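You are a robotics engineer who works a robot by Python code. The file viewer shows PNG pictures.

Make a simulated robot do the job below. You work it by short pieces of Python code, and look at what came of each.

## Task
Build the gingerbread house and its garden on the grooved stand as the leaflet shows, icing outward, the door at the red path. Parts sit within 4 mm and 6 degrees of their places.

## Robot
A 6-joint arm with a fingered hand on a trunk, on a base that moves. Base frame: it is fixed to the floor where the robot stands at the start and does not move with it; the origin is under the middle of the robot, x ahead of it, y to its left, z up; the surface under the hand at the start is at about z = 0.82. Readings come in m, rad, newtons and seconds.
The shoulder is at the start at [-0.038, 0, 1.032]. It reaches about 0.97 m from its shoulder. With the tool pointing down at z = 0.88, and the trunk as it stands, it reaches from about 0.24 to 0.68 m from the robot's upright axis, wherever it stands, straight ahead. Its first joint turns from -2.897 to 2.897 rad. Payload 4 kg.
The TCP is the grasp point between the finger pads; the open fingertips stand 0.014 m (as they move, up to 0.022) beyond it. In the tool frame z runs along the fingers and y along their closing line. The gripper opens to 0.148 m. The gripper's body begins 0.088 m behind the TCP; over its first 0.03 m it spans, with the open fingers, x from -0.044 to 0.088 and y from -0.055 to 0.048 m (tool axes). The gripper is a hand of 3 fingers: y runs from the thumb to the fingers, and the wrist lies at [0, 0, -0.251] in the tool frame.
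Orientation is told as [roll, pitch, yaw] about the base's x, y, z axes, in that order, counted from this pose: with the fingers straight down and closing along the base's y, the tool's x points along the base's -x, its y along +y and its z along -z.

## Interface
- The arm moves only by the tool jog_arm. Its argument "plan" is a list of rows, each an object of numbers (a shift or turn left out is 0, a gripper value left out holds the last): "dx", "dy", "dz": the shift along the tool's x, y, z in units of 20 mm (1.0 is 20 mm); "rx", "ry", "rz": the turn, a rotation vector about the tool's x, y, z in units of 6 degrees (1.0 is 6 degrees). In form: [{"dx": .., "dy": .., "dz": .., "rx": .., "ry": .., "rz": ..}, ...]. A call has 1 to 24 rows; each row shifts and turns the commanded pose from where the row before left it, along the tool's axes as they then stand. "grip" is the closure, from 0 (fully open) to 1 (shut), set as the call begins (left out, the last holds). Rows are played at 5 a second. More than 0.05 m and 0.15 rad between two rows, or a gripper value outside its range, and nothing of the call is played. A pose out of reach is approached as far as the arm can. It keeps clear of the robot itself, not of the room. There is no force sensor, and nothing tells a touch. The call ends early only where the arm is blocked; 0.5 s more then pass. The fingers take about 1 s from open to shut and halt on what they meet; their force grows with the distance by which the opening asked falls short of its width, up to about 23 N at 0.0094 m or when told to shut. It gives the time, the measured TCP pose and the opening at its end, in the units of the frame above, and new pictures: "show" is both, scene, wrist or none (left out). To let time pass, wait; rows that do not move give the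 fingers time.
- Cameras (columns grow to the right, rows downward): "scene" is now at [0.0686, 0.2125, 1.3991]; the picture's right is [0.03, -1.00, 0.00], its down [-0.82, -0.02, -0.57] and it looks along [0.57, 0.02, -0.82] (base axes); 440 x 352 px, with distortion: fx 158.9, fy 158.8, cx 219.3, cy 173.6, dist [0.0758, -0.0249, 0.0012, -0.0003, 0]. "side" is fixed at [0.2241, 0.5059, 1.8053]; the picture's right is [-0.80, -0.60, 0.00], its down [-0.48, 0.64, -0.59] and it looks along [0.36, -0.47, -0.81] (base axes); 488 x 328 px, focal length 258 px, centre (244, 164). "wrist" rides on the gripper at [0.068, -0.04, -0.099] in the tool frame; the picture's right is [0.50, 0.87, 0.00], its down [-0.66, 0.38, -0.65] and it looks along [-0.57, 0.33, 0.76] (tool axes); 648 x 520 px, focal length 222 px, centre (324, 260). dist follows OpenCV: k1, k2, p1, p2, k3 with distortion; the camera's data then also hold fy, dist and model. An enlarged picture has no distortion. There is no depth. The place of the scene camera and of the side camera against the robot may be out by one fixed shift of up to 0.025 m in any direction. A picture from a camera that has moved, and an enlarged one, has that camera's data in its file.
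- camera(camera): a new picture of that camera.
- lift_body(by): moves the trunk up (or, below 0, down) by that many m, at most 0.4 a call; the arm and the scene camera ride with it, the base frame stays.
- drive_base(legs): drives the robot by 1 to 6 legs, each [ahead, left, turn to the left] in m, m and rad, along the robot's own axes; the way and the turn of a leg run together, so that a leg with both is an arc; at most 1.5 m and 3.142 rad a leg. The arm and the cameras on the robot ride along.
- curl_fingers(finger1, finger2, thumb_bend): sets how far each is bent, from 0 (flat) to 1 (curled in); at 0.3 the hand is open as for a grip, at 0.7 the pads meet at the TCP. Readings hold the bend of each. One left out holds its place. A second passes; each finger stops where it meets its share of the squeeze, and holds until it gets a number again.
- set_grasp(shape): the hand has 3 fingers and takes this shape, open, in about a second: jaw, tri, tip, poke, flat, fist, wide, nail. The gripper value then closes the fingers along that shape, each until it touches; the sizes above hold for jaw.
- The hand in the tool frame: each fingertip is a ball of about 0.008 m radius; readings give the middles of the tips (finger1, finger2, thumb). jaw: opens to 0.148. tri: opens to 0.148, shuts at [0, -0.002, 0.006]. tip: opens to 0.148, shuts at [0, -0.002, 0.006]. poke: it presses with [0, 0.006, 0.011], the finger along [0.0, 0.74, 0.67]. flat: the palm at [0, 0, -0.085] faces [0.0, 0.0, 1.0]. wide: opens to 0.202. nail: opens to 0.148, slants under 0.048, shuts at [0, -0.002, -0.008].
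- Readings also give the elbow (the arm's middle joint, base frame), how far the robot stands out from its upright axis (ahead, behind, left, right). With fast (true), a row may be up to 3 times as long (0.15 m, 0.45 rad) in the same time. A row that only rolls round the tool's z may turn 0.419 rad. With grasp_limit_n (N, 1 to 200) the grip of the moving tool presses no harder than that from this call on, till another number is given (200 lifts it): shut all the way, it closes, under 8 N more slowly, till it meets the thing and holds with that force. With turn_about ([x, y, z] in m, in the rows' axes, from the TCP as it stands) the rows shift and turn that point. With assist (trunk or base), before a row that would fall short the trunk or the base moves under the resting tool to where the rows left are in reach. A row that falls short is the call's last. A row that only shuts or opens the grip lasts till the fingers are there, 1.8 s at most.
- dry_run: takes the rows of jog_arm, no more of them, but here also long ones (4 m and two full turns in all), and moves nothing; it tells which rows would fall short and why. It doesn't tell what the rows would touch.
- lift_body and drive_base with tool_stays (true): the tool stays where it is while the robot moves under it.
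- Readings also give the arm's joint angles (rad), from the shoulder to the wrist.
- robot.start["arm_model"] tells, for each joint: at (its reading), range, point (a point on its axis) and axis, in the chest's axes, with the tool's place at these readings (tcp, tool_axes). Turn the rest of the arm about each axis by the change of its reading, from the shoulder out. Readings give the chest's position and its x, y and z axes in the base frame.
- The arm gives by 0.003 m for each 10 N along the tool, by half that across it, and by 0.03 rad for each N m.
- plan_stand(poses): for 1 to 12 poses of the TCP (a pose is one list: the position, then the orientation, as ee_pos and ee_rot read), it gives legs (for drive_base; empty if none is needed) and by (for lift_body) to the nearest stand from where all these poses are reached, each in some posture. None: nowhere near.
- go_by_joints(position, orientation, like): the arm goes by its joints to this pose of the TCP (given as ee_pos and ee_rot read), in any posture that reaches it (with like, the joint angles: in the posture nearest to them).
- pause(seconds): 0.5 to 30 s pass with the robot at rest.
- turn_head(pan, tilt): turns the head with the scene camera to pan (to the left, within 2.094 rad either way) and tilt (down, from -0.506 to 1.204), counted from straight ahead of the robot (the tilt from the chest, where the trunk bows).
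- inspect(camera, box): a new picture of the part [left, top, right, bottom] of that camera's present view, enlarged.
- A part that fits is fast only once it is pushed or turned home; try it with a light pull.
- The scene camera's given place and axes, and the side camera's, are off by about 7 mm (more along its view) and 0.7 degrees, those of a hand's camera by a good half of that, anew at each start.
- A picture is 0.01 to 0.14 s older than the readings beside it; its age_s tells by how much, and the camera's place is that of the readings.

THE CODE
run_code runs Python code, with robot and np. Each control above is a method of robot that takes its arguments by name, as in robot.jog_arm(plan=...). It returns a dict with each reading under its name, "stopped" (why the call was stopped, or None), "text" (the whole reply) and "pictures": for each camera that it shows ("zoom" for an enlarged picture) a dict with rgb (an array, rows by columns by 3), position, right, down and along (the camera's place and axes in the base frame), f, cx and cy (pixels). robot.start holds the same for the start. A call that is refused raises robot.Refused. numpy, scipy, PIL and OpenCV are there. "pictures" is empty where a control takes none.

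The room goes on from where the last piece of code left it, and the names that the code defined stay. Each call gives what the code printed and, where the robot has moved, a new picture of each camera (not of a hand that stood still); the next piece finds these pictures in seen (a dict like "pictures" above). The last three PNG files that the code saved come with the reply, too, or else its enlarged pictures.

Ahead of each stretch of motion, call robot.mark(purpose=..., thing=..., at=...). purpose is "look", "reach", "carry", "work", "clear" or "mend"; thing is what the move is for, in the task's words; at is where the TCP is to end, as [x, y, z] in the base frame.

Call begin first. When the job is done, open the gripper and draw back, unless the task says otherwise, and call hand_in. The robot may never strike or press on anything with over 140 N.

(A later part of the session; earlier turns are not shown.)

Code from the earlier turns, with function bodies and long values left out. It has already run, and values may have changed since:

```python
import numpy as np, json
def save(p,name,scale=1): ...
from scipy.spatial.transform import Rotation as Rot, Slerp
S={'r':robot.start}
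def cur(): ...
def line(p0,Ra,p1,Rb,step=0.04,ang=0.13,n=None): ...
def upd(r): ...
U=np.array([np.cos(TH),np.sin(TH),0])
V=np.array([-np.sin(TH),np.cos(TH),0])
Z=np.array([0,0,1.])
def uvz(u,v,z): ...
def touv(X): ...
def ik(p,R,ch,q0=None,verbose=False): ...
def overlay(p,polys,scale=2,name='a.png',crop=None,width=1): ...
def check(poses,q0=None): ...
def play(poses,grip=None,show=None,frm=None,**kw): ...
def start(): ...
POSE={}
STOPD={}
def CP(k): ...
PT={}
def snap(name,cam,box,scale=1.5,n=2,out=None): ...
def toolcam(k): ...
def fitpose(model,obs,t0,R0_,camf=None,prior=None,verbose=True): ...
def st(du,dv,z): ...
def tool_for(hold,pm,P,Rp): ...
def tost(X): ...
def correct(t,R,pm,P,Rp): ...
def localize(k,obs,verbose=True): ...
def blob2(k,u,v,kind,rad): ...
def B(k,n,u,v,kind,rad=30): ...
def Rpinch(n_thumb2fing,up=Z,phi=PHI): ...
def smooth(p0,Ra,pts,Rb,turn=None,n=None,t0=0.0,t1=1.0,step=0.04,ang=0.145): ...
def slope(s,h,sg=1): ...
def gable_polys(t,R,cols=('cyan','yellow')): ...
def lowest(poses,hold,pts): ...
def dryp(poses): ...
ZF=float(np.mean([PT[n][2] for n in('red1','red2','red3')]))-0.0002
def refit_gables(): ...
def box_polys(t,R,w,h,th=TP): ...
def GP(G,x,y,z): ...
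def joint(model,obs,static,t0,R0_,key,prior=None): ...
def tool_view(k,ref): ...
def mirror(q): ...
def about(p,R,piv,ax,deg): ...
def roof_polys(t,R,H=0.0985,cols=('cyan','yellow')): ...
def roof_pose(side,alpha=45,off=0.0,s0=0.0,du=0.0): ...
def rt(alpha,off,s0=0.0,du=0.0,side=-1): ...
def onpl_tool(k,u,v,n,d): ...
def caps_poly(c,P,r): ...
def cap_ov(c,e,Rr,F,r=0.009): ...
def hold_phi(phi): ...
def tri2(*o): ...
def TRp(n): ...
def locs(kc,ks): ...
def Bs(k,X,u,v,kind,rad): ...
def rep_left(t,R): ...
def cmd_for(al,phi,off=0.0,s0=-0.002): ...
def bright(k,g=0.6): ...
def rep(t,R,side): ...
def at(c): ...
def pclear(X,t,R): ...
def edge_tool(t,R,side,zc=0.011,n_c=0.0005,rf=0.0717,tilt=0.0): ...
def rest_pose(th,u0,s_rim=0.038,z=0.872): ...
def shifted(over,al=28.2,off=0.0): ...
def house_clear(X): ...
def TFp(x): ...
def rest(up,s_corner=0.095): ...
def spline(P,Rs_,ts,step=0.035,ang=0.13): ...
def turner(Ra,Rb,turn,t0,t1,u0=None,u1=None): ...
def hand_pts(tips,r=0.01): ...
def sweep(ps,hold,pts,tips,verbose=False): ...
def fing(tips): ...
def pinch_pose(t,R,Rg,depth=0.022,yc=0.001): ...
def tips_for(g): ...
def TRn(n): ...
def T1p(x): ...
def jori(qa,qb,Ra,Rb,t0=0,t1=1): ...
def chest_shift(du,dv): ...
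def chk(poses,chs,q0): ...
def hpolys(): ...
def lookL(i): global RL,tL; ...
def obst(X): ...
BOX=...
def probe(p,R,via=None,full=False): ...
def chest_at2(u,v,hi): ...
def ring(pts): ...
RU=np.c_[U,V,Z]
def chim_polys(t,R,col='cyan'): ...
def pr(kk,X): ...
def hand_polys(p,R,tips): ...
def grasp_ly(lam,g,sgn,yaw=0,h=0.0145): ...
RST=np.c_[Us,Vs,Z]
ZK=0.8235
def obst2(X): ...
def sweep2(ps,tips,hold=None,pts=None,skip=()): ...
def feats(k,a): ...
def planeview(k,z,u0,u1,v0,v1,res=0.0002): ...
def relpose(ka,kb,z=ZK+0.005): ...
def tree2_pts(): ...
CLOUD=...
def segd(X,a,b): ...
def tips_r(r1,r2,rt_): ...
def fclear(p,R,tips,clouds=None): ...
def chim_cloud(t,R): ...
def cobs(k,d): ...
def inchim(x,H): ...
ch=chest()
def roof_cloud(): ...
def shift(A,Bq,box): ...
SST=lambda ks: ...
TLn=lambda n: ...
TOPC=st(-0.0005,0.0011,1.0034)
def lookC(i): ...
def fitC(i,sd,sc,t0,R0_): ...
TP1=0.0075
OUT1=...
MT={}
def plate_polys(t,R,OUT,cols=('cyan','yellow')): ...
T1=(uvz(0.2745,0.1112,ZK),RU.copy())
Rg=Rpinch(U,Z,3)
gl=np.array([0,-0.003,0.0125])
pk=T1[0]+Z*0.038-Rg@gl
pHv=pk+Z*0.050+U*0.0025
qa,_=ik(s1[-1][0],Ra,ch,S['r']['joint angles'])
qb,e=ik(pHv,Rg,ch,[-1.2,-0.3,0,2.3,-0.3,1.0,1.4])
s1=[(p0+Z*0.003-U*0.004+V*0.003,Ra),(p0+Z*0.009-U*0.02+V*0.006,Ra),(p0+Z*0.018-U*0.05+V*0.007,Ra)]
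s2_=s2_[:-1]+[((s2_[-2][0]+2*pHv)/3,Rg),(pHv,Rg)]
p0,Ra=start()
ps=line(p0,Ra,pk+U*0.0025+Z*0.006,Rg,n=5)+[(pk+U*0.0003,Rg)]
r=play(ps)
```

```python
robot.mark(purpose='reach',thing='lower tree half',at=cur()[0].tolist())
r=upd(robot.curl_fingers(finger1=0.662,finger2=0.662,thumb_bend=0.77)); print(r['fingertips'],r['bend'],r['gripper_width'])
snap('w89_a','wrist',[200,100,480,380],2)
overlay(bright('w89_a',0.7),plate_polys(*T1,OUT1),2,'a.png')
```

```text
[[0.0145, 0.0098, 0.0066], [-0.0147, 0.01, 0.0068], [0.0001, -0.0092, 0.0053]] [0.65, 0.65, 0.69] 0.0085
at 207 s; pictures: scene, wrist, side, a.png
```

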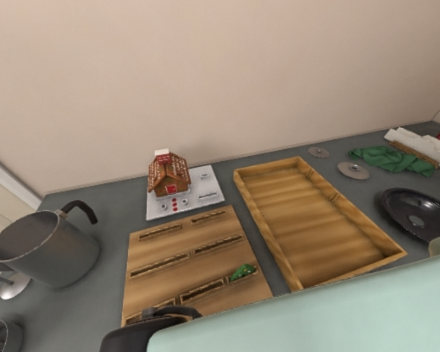

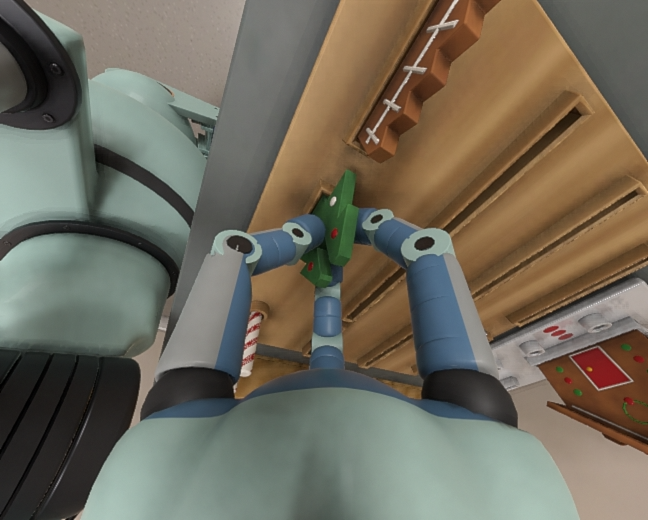

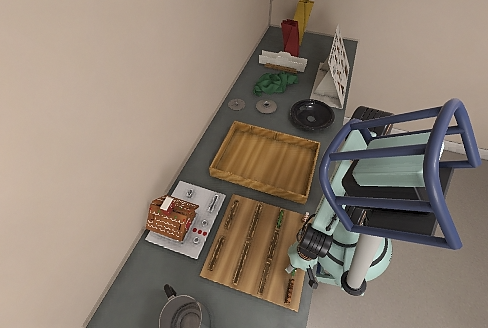

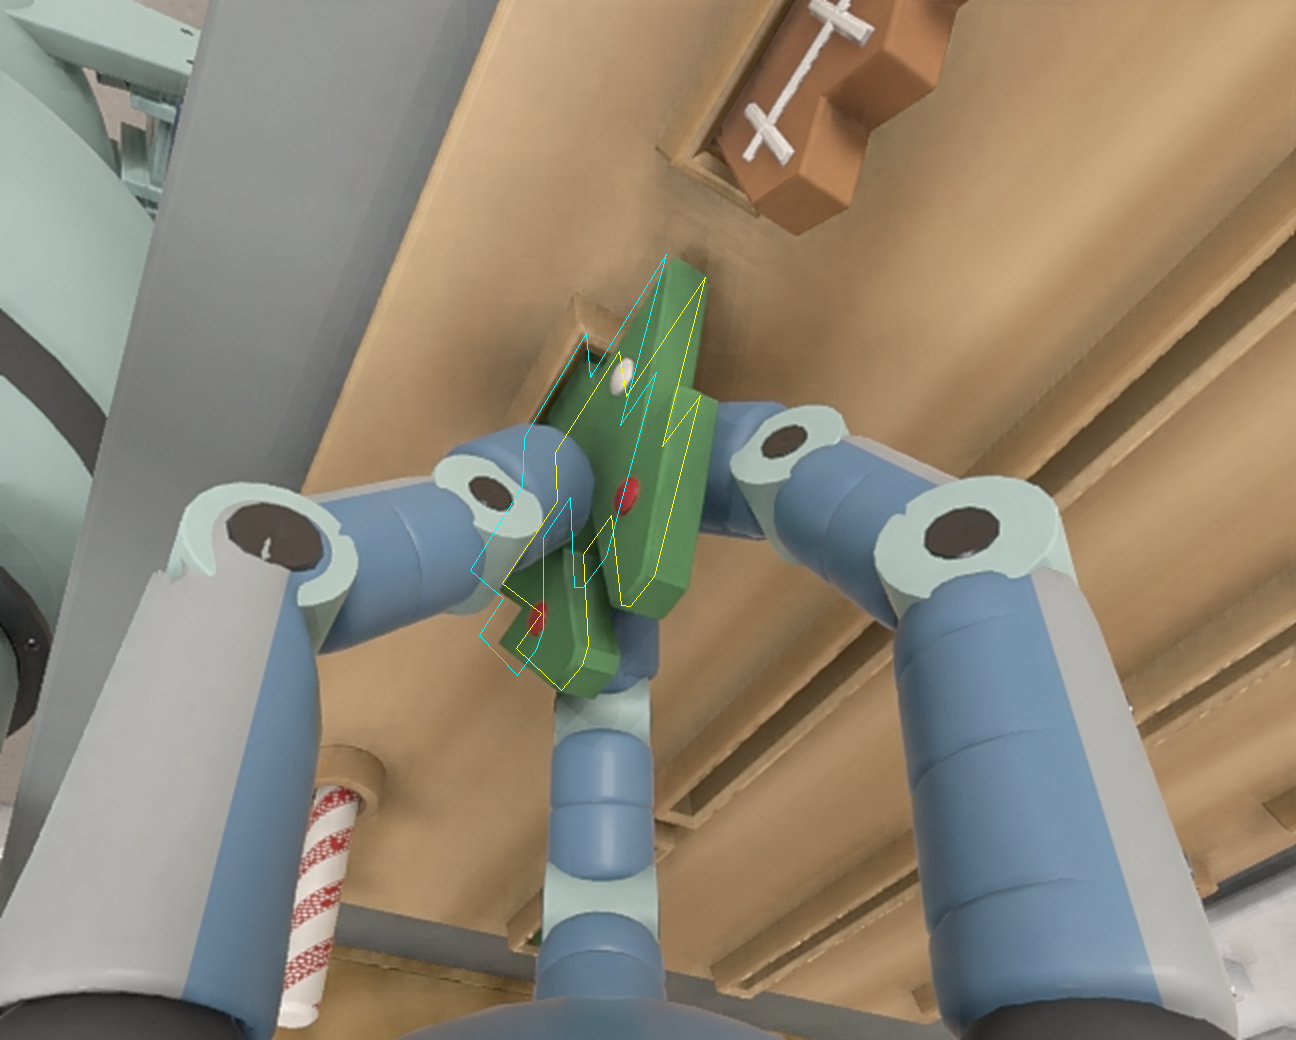

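```python
p0,Ra=start(); pa=p0-U*0.0028
ps=[(pa+Z*0.002,Ra),(pa+Z*0.009,Ra),(pa+Z*0.02,Ra),(pa+Z*0.045+U*0.008,Ra)]
robot.mark(purpose='carry',thing='lower tree half',at=st(0.012,-0.141,0.88).tolist())
r=play(ps); print(r['fingertips'])
snap('w90_a','wrist',[250,140,420,310],2)
save(bright('w90_a',0.65),'a.png',2)
snap('s90_a','side',[255,225,335,305],2.5); save(bright('s90_a',0.7),'b.png',2.5)
```

```text
t 208.6 uvz [0.2825 0.1108 0.9194] err mm [ 0.1 -0.4  0.3] deg [-0.06  0.02 -0.02] w 0.0086 q [-1.264, -0.3, 0.0, 2.288, -0.3, 1.087, 1.389] stopped None
{"joints allow a turn about the tool's z of": [1.571, -4.363]}
[[0.0137, 0.0084, 0.0061], [-0.0135, 0.0083, 0.0055], [-0.0003, -0.0098, 0.0064]]
at 209 s; pictures: scene, wrist, side, a.png, b.png
```

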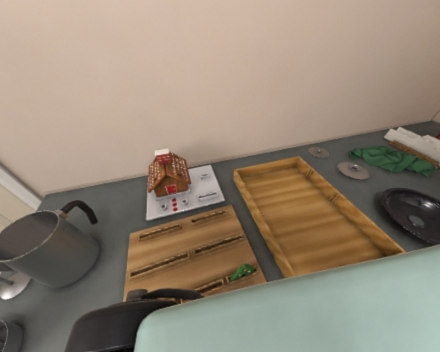

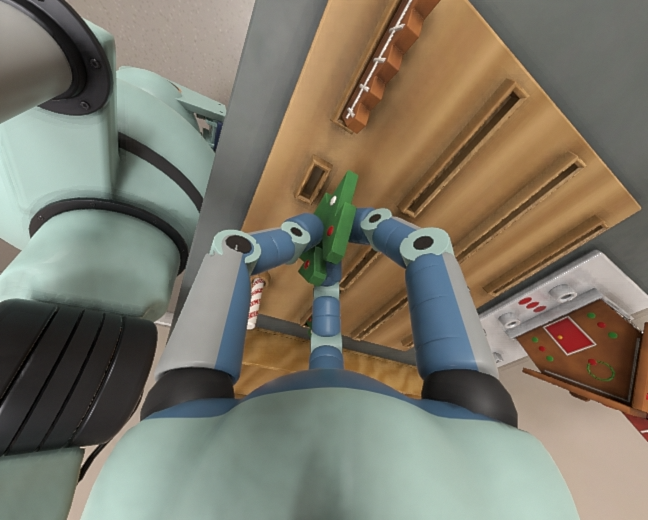

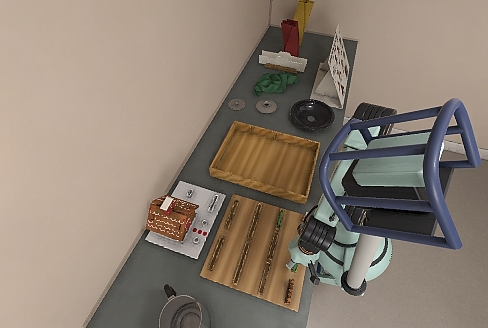

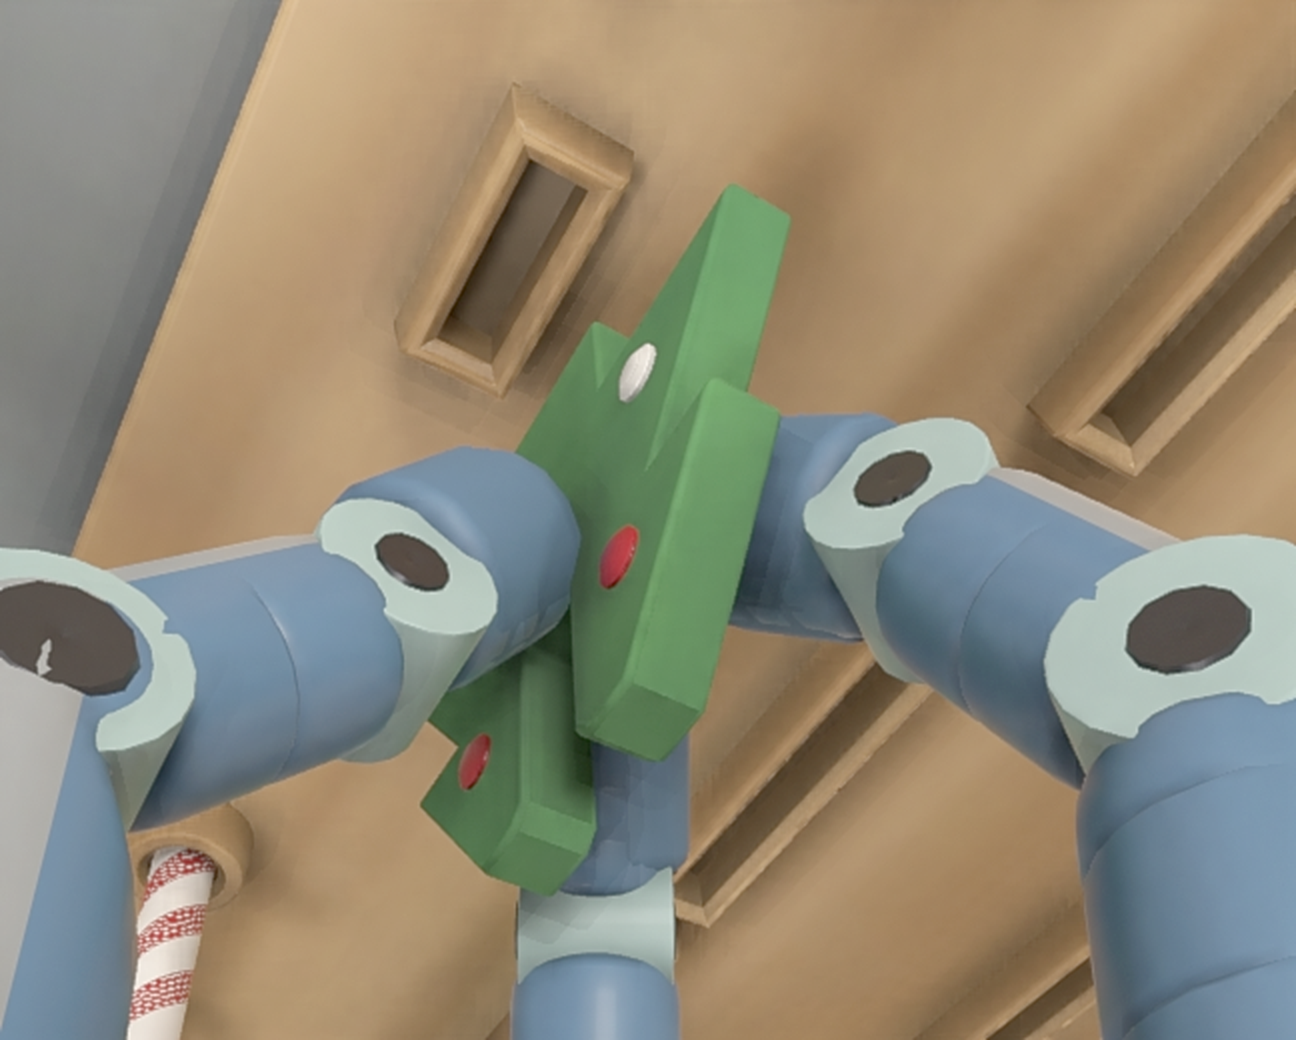

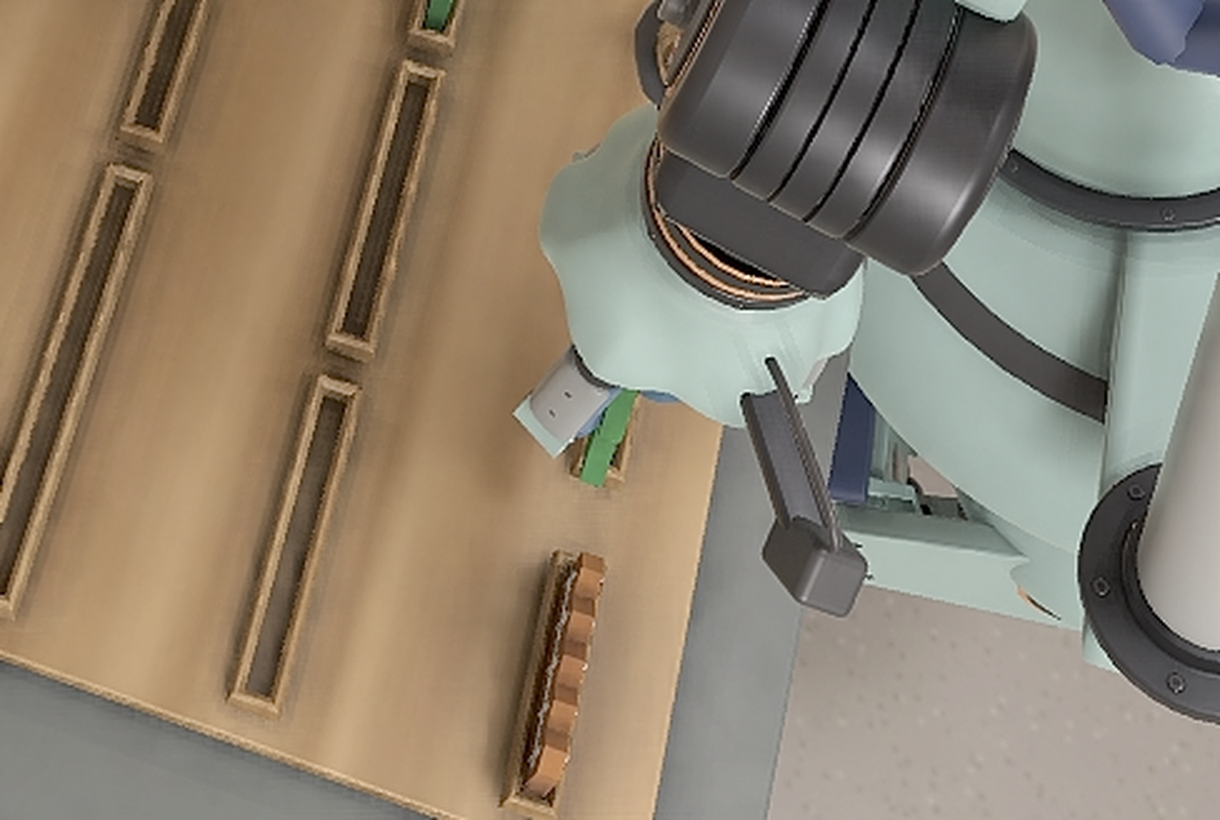

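```python
k='w90_a'
D90=dict(t1FL=(730,183),t1BL=(791,217),t2FL=(713,377),t2BL=(780,412),inFL=(646,470),tab0FL=(594,321),tab1FL=(598,391),whiteFL=(637,372),redFL=(619,557),redFR=(475,762),t2FR=(420,804),topoFL=(632,685),topoBL=(701,711),topoFR=(483,870),topoBR=(551,895),t1FR=(429,721))
h0=(Rg.T@(T1[0]-pk),Rg.T@RU)
HOLD=fitpose(MT,[(k,n,*v) for n,v in D90.items()],*h0,camf=toolcam); print(HOLD[0],np.degrees(Rot.from_matrix(HOLD[1]@h0[1].T).as_rotvec()))
tips=S['r']['fingertips']; PT1=[np.array([x,s_*y,z]) for x in(-0.004,0.004) for s_ in(-1,1) for y,z in OUT1]
SL1=st(0.0104,-0.1417,ZF)
pS,RS=tool_for(HOLD,(0,0,0),SL1,RST); pHv=pS+Z*0.022
p0,Ra=start()
ps=spline([p0,uvz(0.34,0.10,0.945),uvz(0.52,0.01,0.955),uvz(0.70,-0.043,0.94),pHv+Z*0.012-U*0.008,pHv],turner(Ra,RS,0,0.1,0.8),None,step=0.045,ang=0.14)
ps=ps[:-1]+[(pHv+Z*0.008-U*0.004,RS),(pHv,RS)]
BOX.pop('tree1',None); CLOUD.pop('tree1',None)
print(len(ps),check(ps+[(pS,RS)]),sweep2(ps,tips,HOLD,PT1),fclear(pS,RS,tips_for(0.7),{'roof':CLOUD['roof']})); t=dryp(ps); print(t)
if 'every' in t:
    robot.mark(purpose='carry',thing='lower tree half',at=pHv.tolist())
    r=play(ps); print(r['fingertips'])
    snap('w91_a','wrist',[250,140,420,310],2); snap('w91_b','wrist',[100,0,560,370],2); snap('s91_a','side',[165,165,225,225],2.5,n=3); snap('c91_a','scene',[180,150,230,205],2.5,n=3)
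    tP,RP_=SL1+Z*0.022,RST
    overlay(bright('w91_b',0.7),plate_polys(tP,RP_,OUT1)+[([PT[n]],'lime') for n in('treeslot','fslot','sockR','red1')],2,'a.png'); overlay(bright('s91_a',0.7),plate_polys(tP,RP_,OUT1),2.5,'b.png'); overlay(bright('c91_a',0.7),plate_polys(tP,RP_,OUT1),2.5,'c.png')
```

```text
res [2.8, 3.7, 2.3, 2.2, 2.8, 2.4, 2.7, 1.5, 2.8, 0.6, 3.5, 4.6, 2.2, 2.0, 2.9, 12.3]
sd [0.29 0.29 0.45 0.32 0.31 0.32]
[-0.0008 -0.0025  0.0506] [-1.2584  0.0265 -0.9181]
14 {'err': 0.0, 'qmin': array([-1.14, -0.31,  0.  ,  0.98, -0.28,  1.13,  0.2 ]), 'qmax': array([-0.17,  0.55,  0.  ,  2.22, -0.04,  1.38,  1.24]), 'qend': array([-0.17,  0.55,  0.  ,  1.03, -0.04,  1.31,  0.2 ])} {'house': 20.9, 'low': 25.6, 'chimney': 27.5} {'roof': [9.5, 85.9, 52.1]}
every row is in reach

t 211.9 uvz [ 0.77   -0.0415  0.8994] err mm [ 0.6 -0.  -0.3] deg [-0.12  0.14 -0.16] w 0.0083 q [-0.168, 0.553, 0.0, 0.965, -0.045, 1.375, 0.199] stopped None
{"joints allow a turn about the tool's z of": [2.793, -3.142]}
[[0.013, 0.0078, 0.0062], [-0.0137, 0.0079, 0.006], [-0.0004, -0.0108, 0.0063]]
at 212 s; pictures: scene, wrist, side, a.png, b.png, c.png
```

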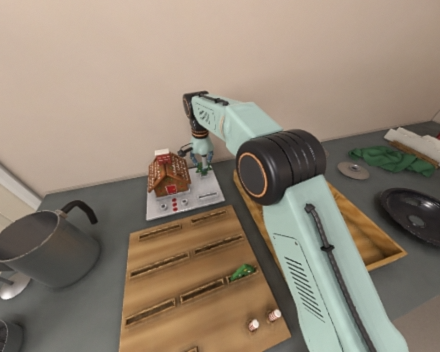

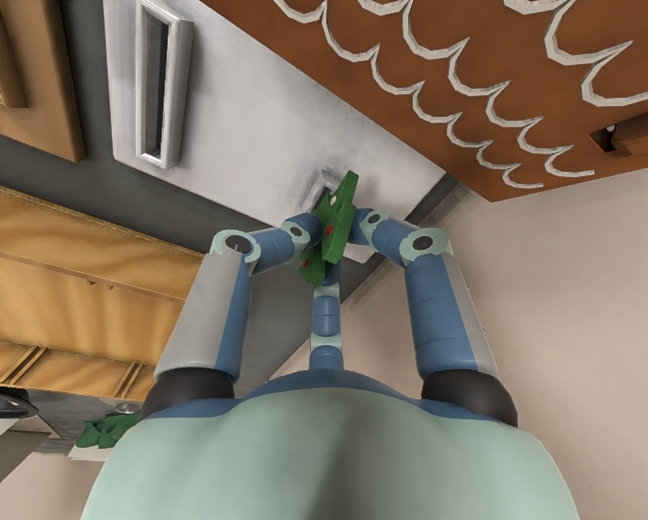

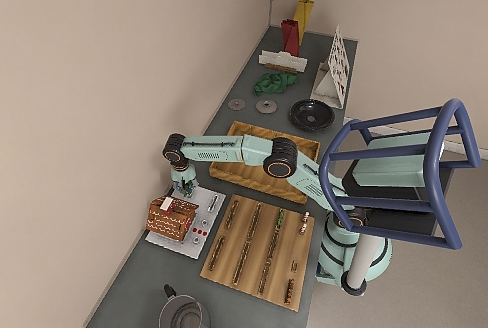

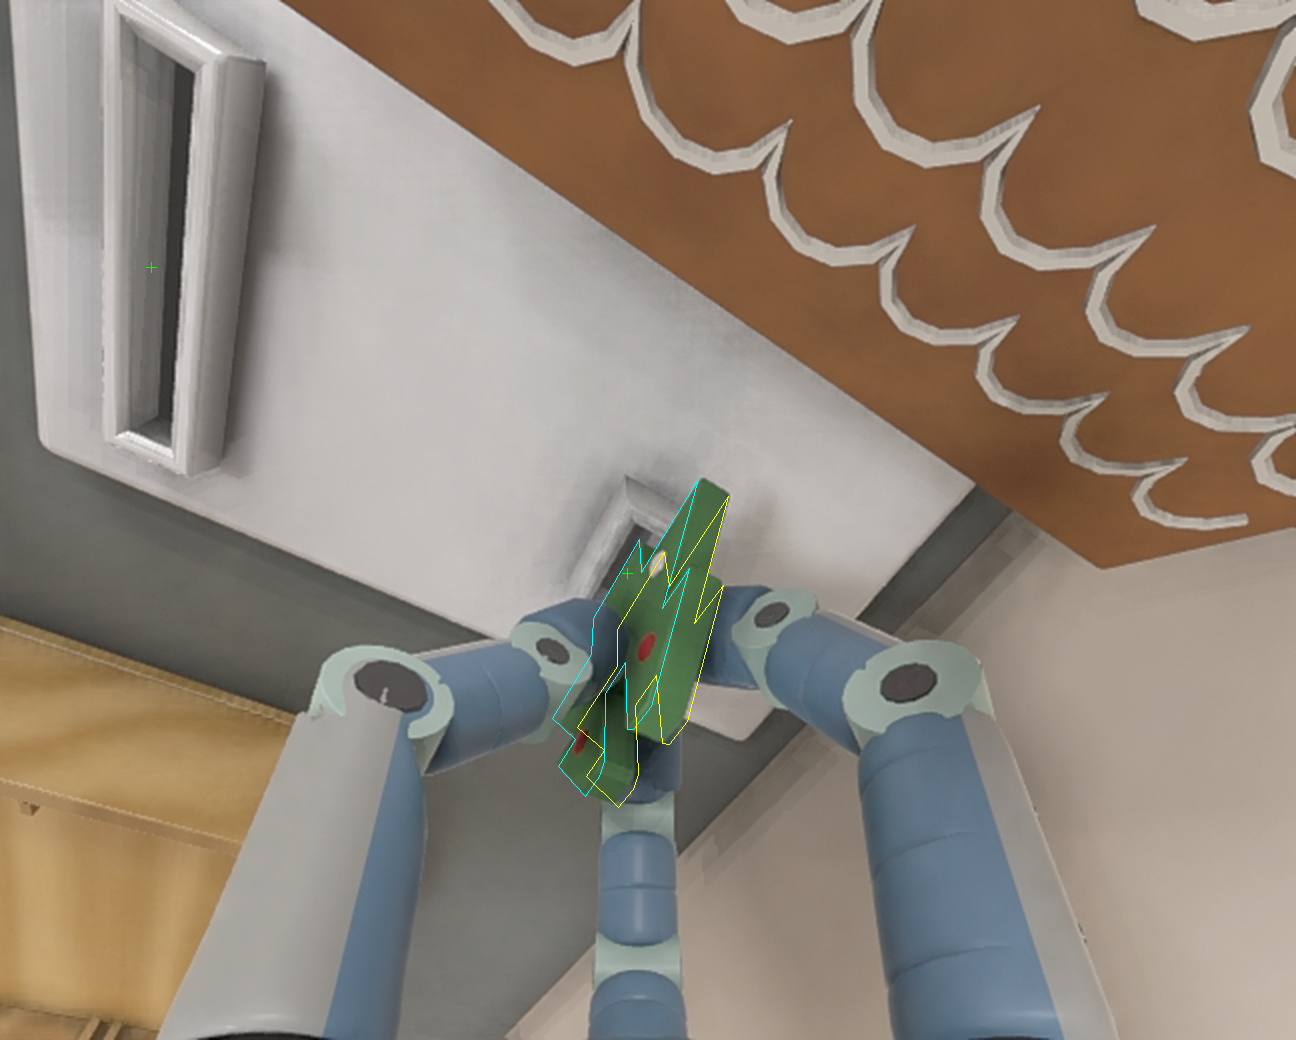

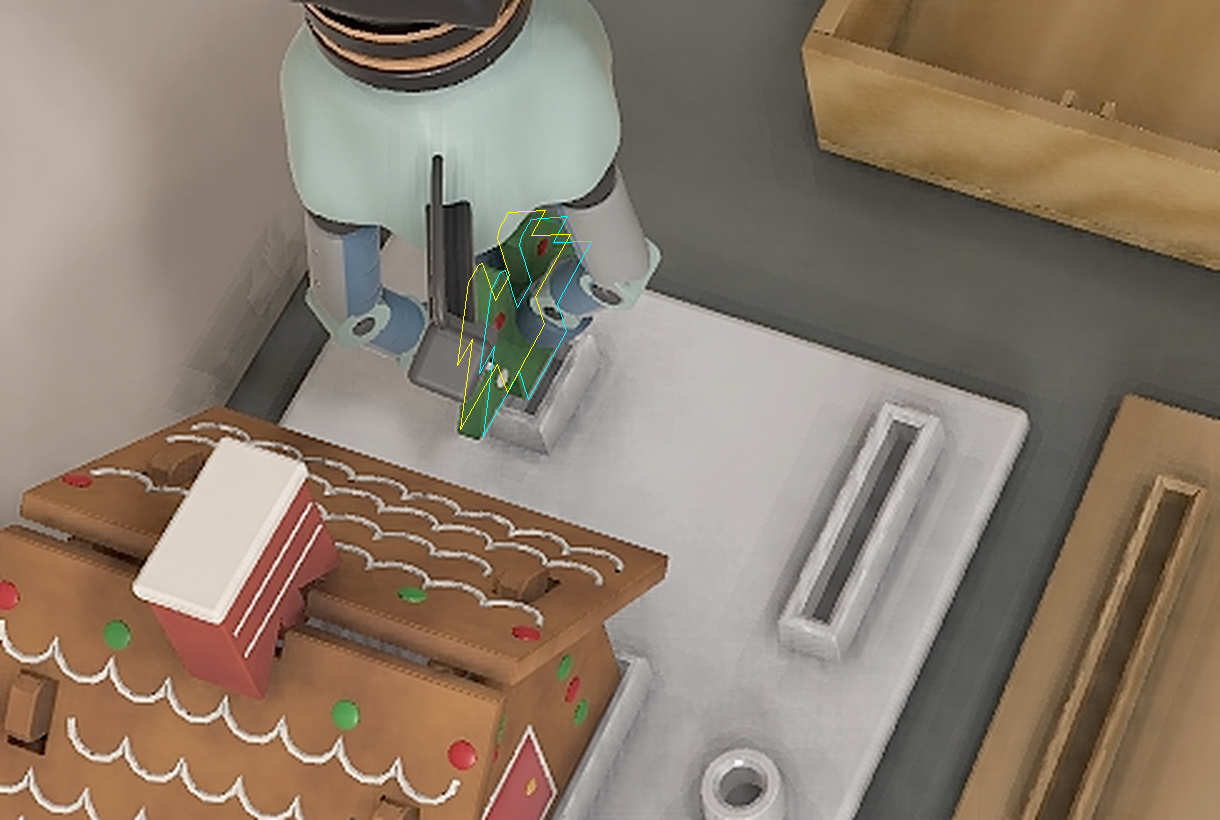

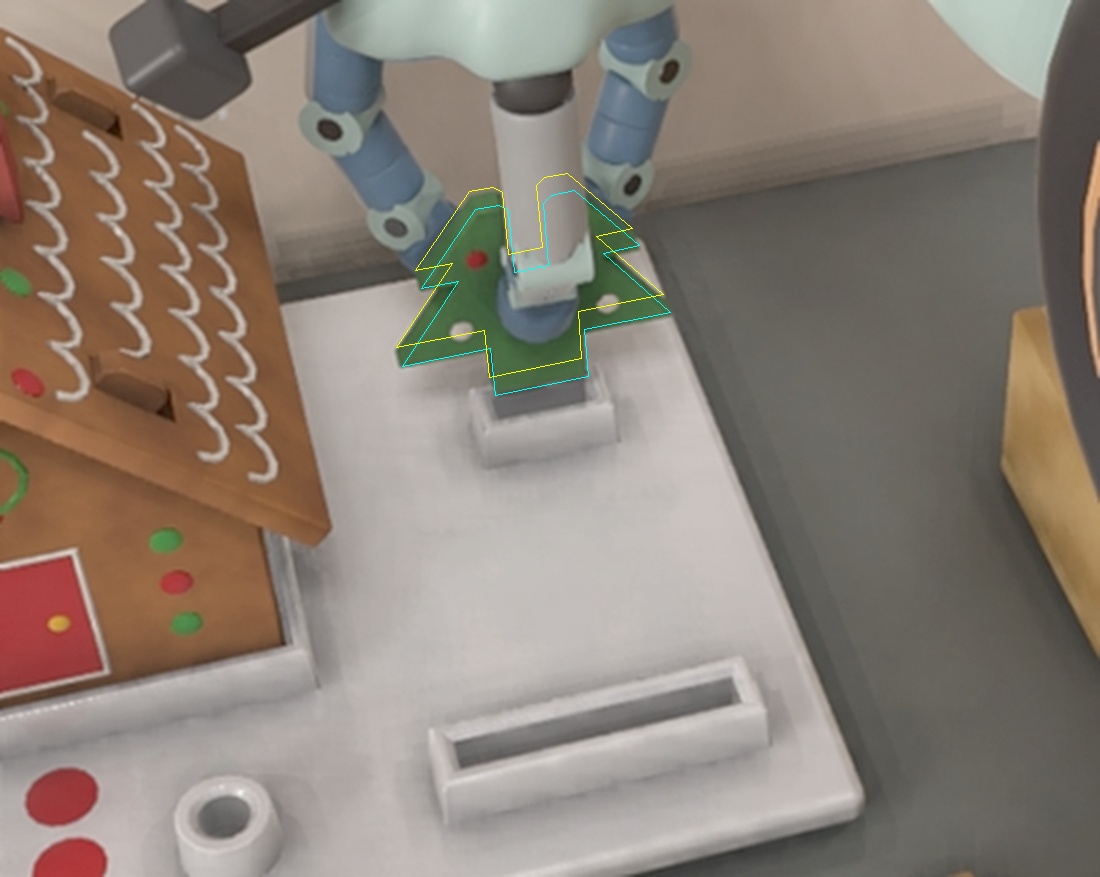

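```python
kc,ks='c91_a','s91_a'
localize(kc,[B(kc,'red1',62,796,'red',50),(kc,'sockR',226,816),B(kc,TRn('redL'),28,383,'red',25) if False else (kc,TRn('redL'),*blob2(kc,28,383,'red',25)),(kc,'fslot',597,721),(kc,'st_BR',641,240)][:4])
STOPD[('side',POSE[ks]['stop'])]=STOPD[('side',POSE['s81_b']['stop'])]
snap('c91_b','scene',[194,160,218,184],2.5,n=3); snap('s91_b','side',[178,180,204,204],2.5,n=3)
def slot_polys(c,hl,hw,z=0.8405,col='lime',R=RST):
    P=[]
    for a,b,zz in((hl,hw,z-0.002),(hl+0.002,hw+0.002,z)): P.append(([c+R@np.array([sx*b,sy*a,zz-c[2]]) for sx,sy in((1,1),(1,-1),(-1,-1),(-1,1),(1,1))],col))
    return P
SP=slot_polys(SL1,0.0135,0.00425)
overlay(bright('c91_b',0.8),SP+plate_polys(tP,RP_,OUT1),2.5,'a.png'); overlay(bright('s91_b',0.8),SP+plate_polys(tP,RP_,OUT1),2.5,'b.png'); overlay(bright('w91_a',0.7),SP+plate_polys(tP,RP_,OUT1),2,'c.png')
```

```text
c91_a shift [ 0.7  0.6 -1.3  0.3 -0.  -0.2] res [0.88 1.12 0.56 0.96]
at 212 s; pictures: a.png, b.png, c.png
```

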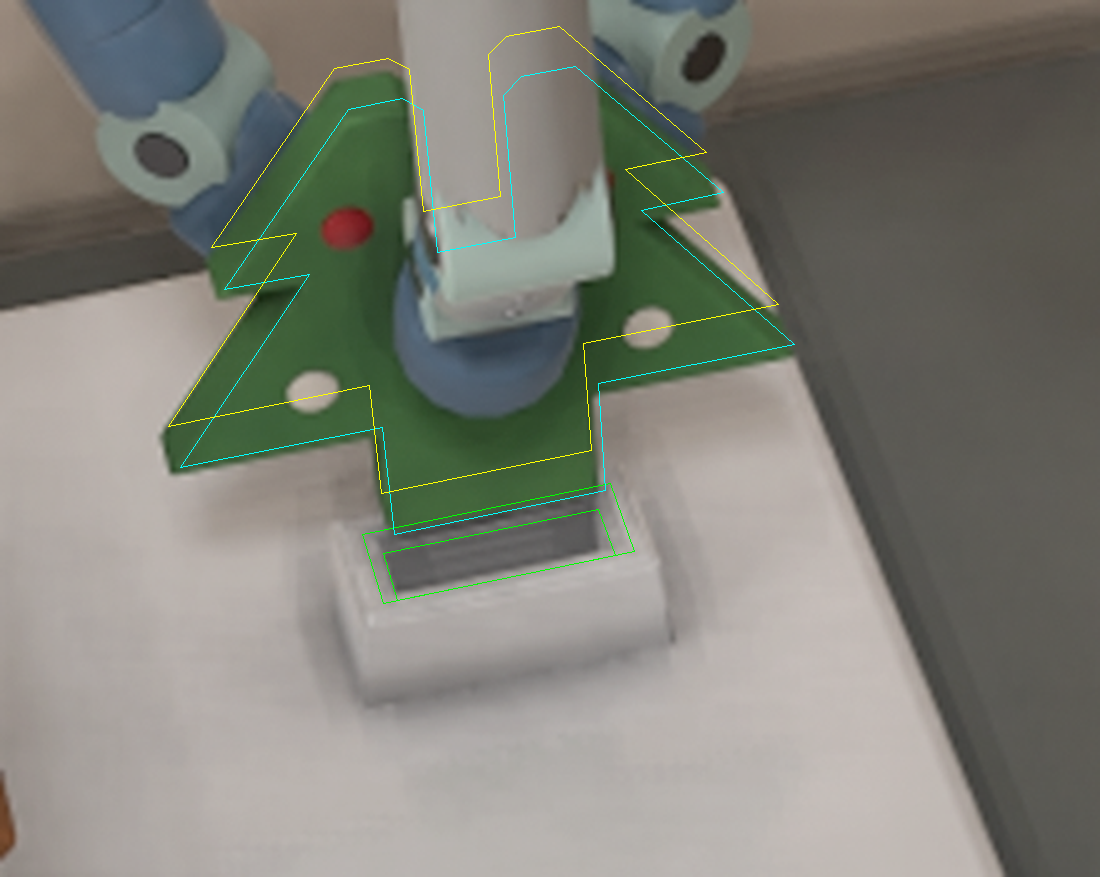

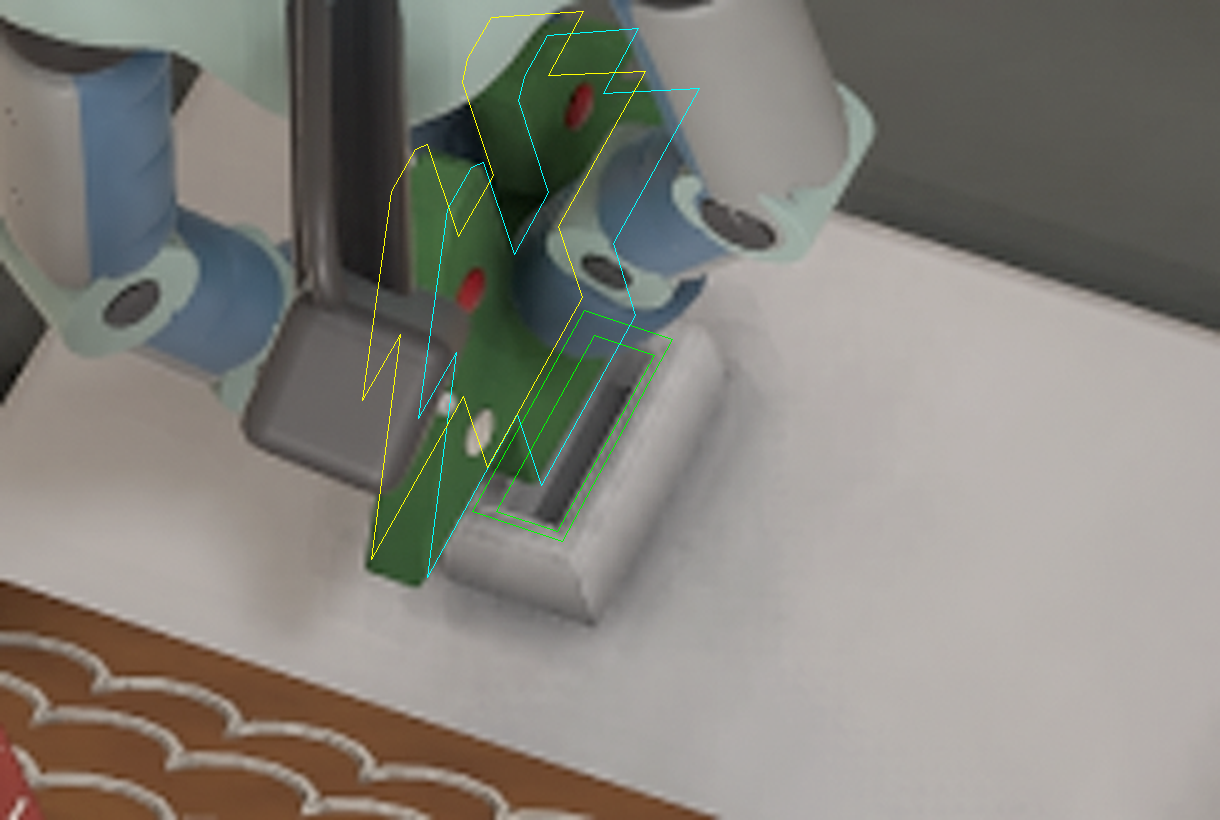

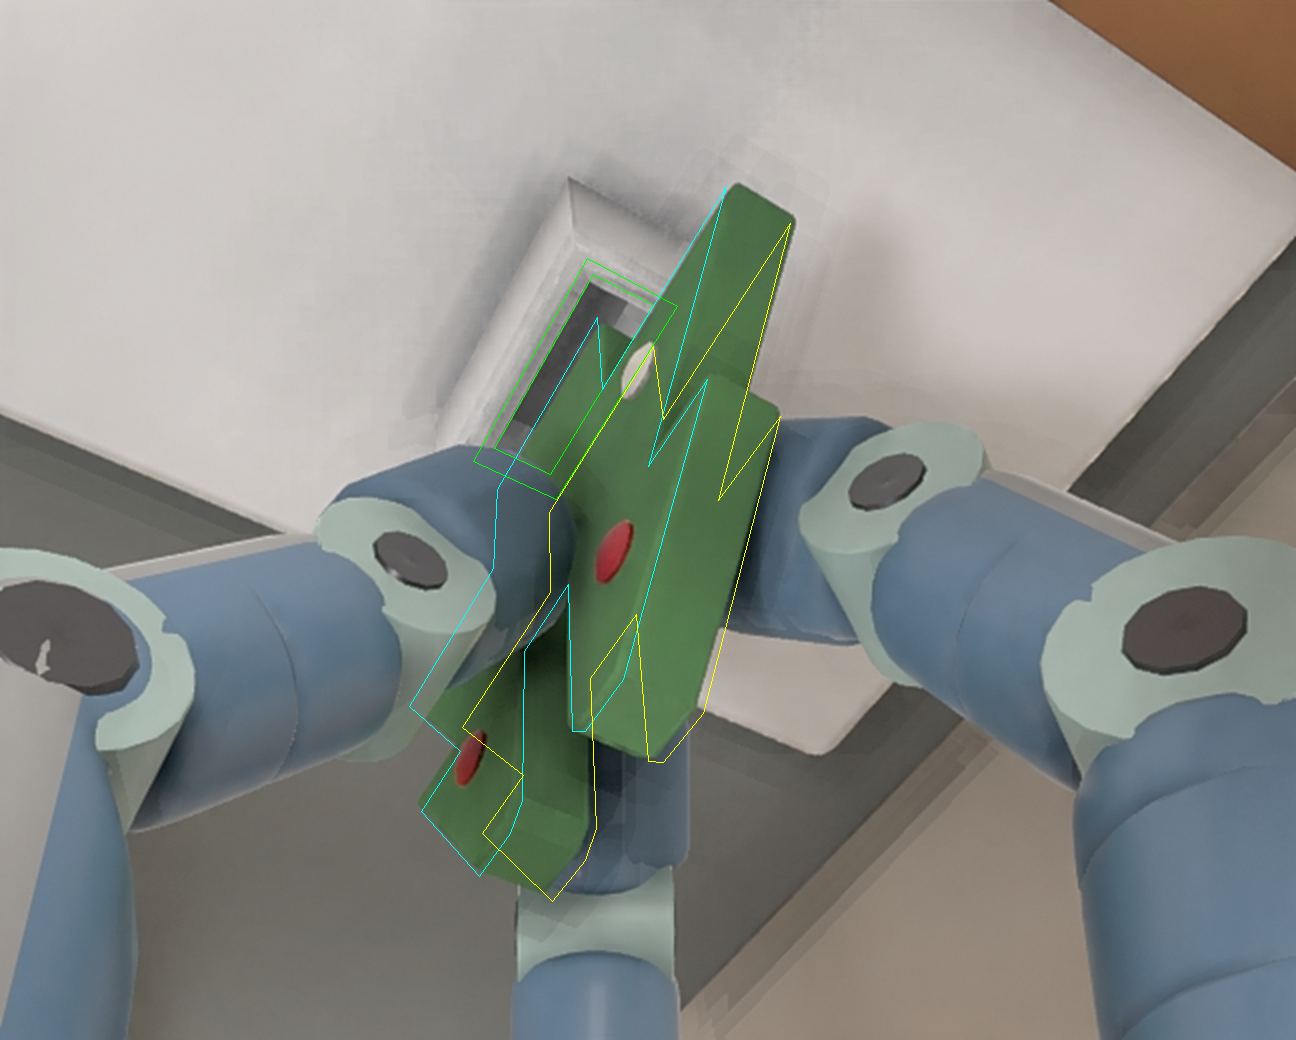

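```python
def ob(k,**d): return [(k,n,*v) for n,v in d.items()]
o=ob('c91_b',tab0FL=(388,531),tab0FR=(599,491),t1FL=(173,473),t1FR=(797,353),whiteFL=(312,391),whiteFR=(647,328),redFL=(347,228),t2FL=(218,298))+ob('s91_b',whiteFL=(480,432),redFL=(471,289),redFR=(578,105),t1FL=(418,588),t1BL=(366,569),tab0FL=(530,484))+ob('w91_a',t1FL=(735,181),t1BL=(797,216),whiteFL=(637,371),redFL=(614,551),redFR=(470,758),tab0FL=(603,324),t2FR=(417,800))
tN,RN=joint(MT,o,[('w91_a',SL1+RST@np.array([-0.00425,0.0135,0.8385-ZF]),592,283)],tP,RP_,('wrist',POSE['w91_a']['stop']))
def repS(t,R,ref,Rr=RST): print('off mm',((tost(t)-tost(ref))*1000).round(1),'rot',(np.degrees(Rot.from_matrix(R@Rr.T).as_rotvec())@RST).round(2))
repS(tN,RN,SL1)
SL1=st(0.0104,-0.1414,ZF)
p1,R1=correct(tN,RN,(0,0,0),SL1+Z*0.0095,RST); p0,Ra=start(); print(tost(p1)-tost(p0))
robot.mark(purpose='carry',thing='lower tree half',at=p1.tolist())
r=play([(p1+Z*0.008,R1),(p1+Z*0.004,R1),(p1,R1)]); print(r['fingertips'])
def lookT(i,tP,RP_,OUT=OUT1,cb=[194,160,218,184],sb=[178,180,204,204]):
    snap('c%d_b'%i,'scene',cb,2.5,n=3); snap('s%d_b'%i,'side',sb,2.5,n=3); snap('w%d_a'%i,'wrist',[250,140,420,310],2)
    STOPD[('side',POSE['s%d_b'%i]['stop'])]=STOPD[('side',POSE['s81_b']['stop'])]; STOPD[('scene',POSE['c%d_b'%i]['stop'])]=STOPD[('scene',POSE['c91_a']['stop'])]
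    overlay(bright('c%d_b'%i,0.8),plate_polys(tP,RP_,OUT),2.5,'a.png'); overlay(bright('s%d_b'%i,0.8),plate_polys(tP,RP_,OUT),2.5,'b.png'); save(bright('w%d_a'%i,0.7),'c.png',2)
lookT(92,SL1+Z*0.0095,RST)
```

```text
res [1.5 0.7 1.6 3.5 0.6 0.8 0.3 1.6 1.4 2.5 1.2 2.1 2.1 3.  3.  4.5 1.8 1.  0.1 3.2 4.  2.4] stop [ 0.2  0.4 -0.6  0.3  0.6  0.4]
off mm [ 0.8  0.7 21.4] rot [ 0.04 -1.1  -0.47]
[ 0.0002 -0.0003 -0.0119]
t 212.9 uvz [ 0.7705 -0.042   0.887 ] err mm [ 1.  -0.2 -0.8] deg [-0.36  0.02 -0.28] w 0.0082 q [-0.166, 0.569, 0.0, 0.97, -0.047, 1.37, 0.194] stopped None
{"joints allow a turn about the tool's z of": [2.793, -3.142]}
[[0.013, 0.0078, 0.0062], [-0.0128, 0.0077, 0.006], [-0.0004, -0.0108, 0.0063]]
at 213 s; pictures: scene, wrist, side, a.png, b.png, c.png
```

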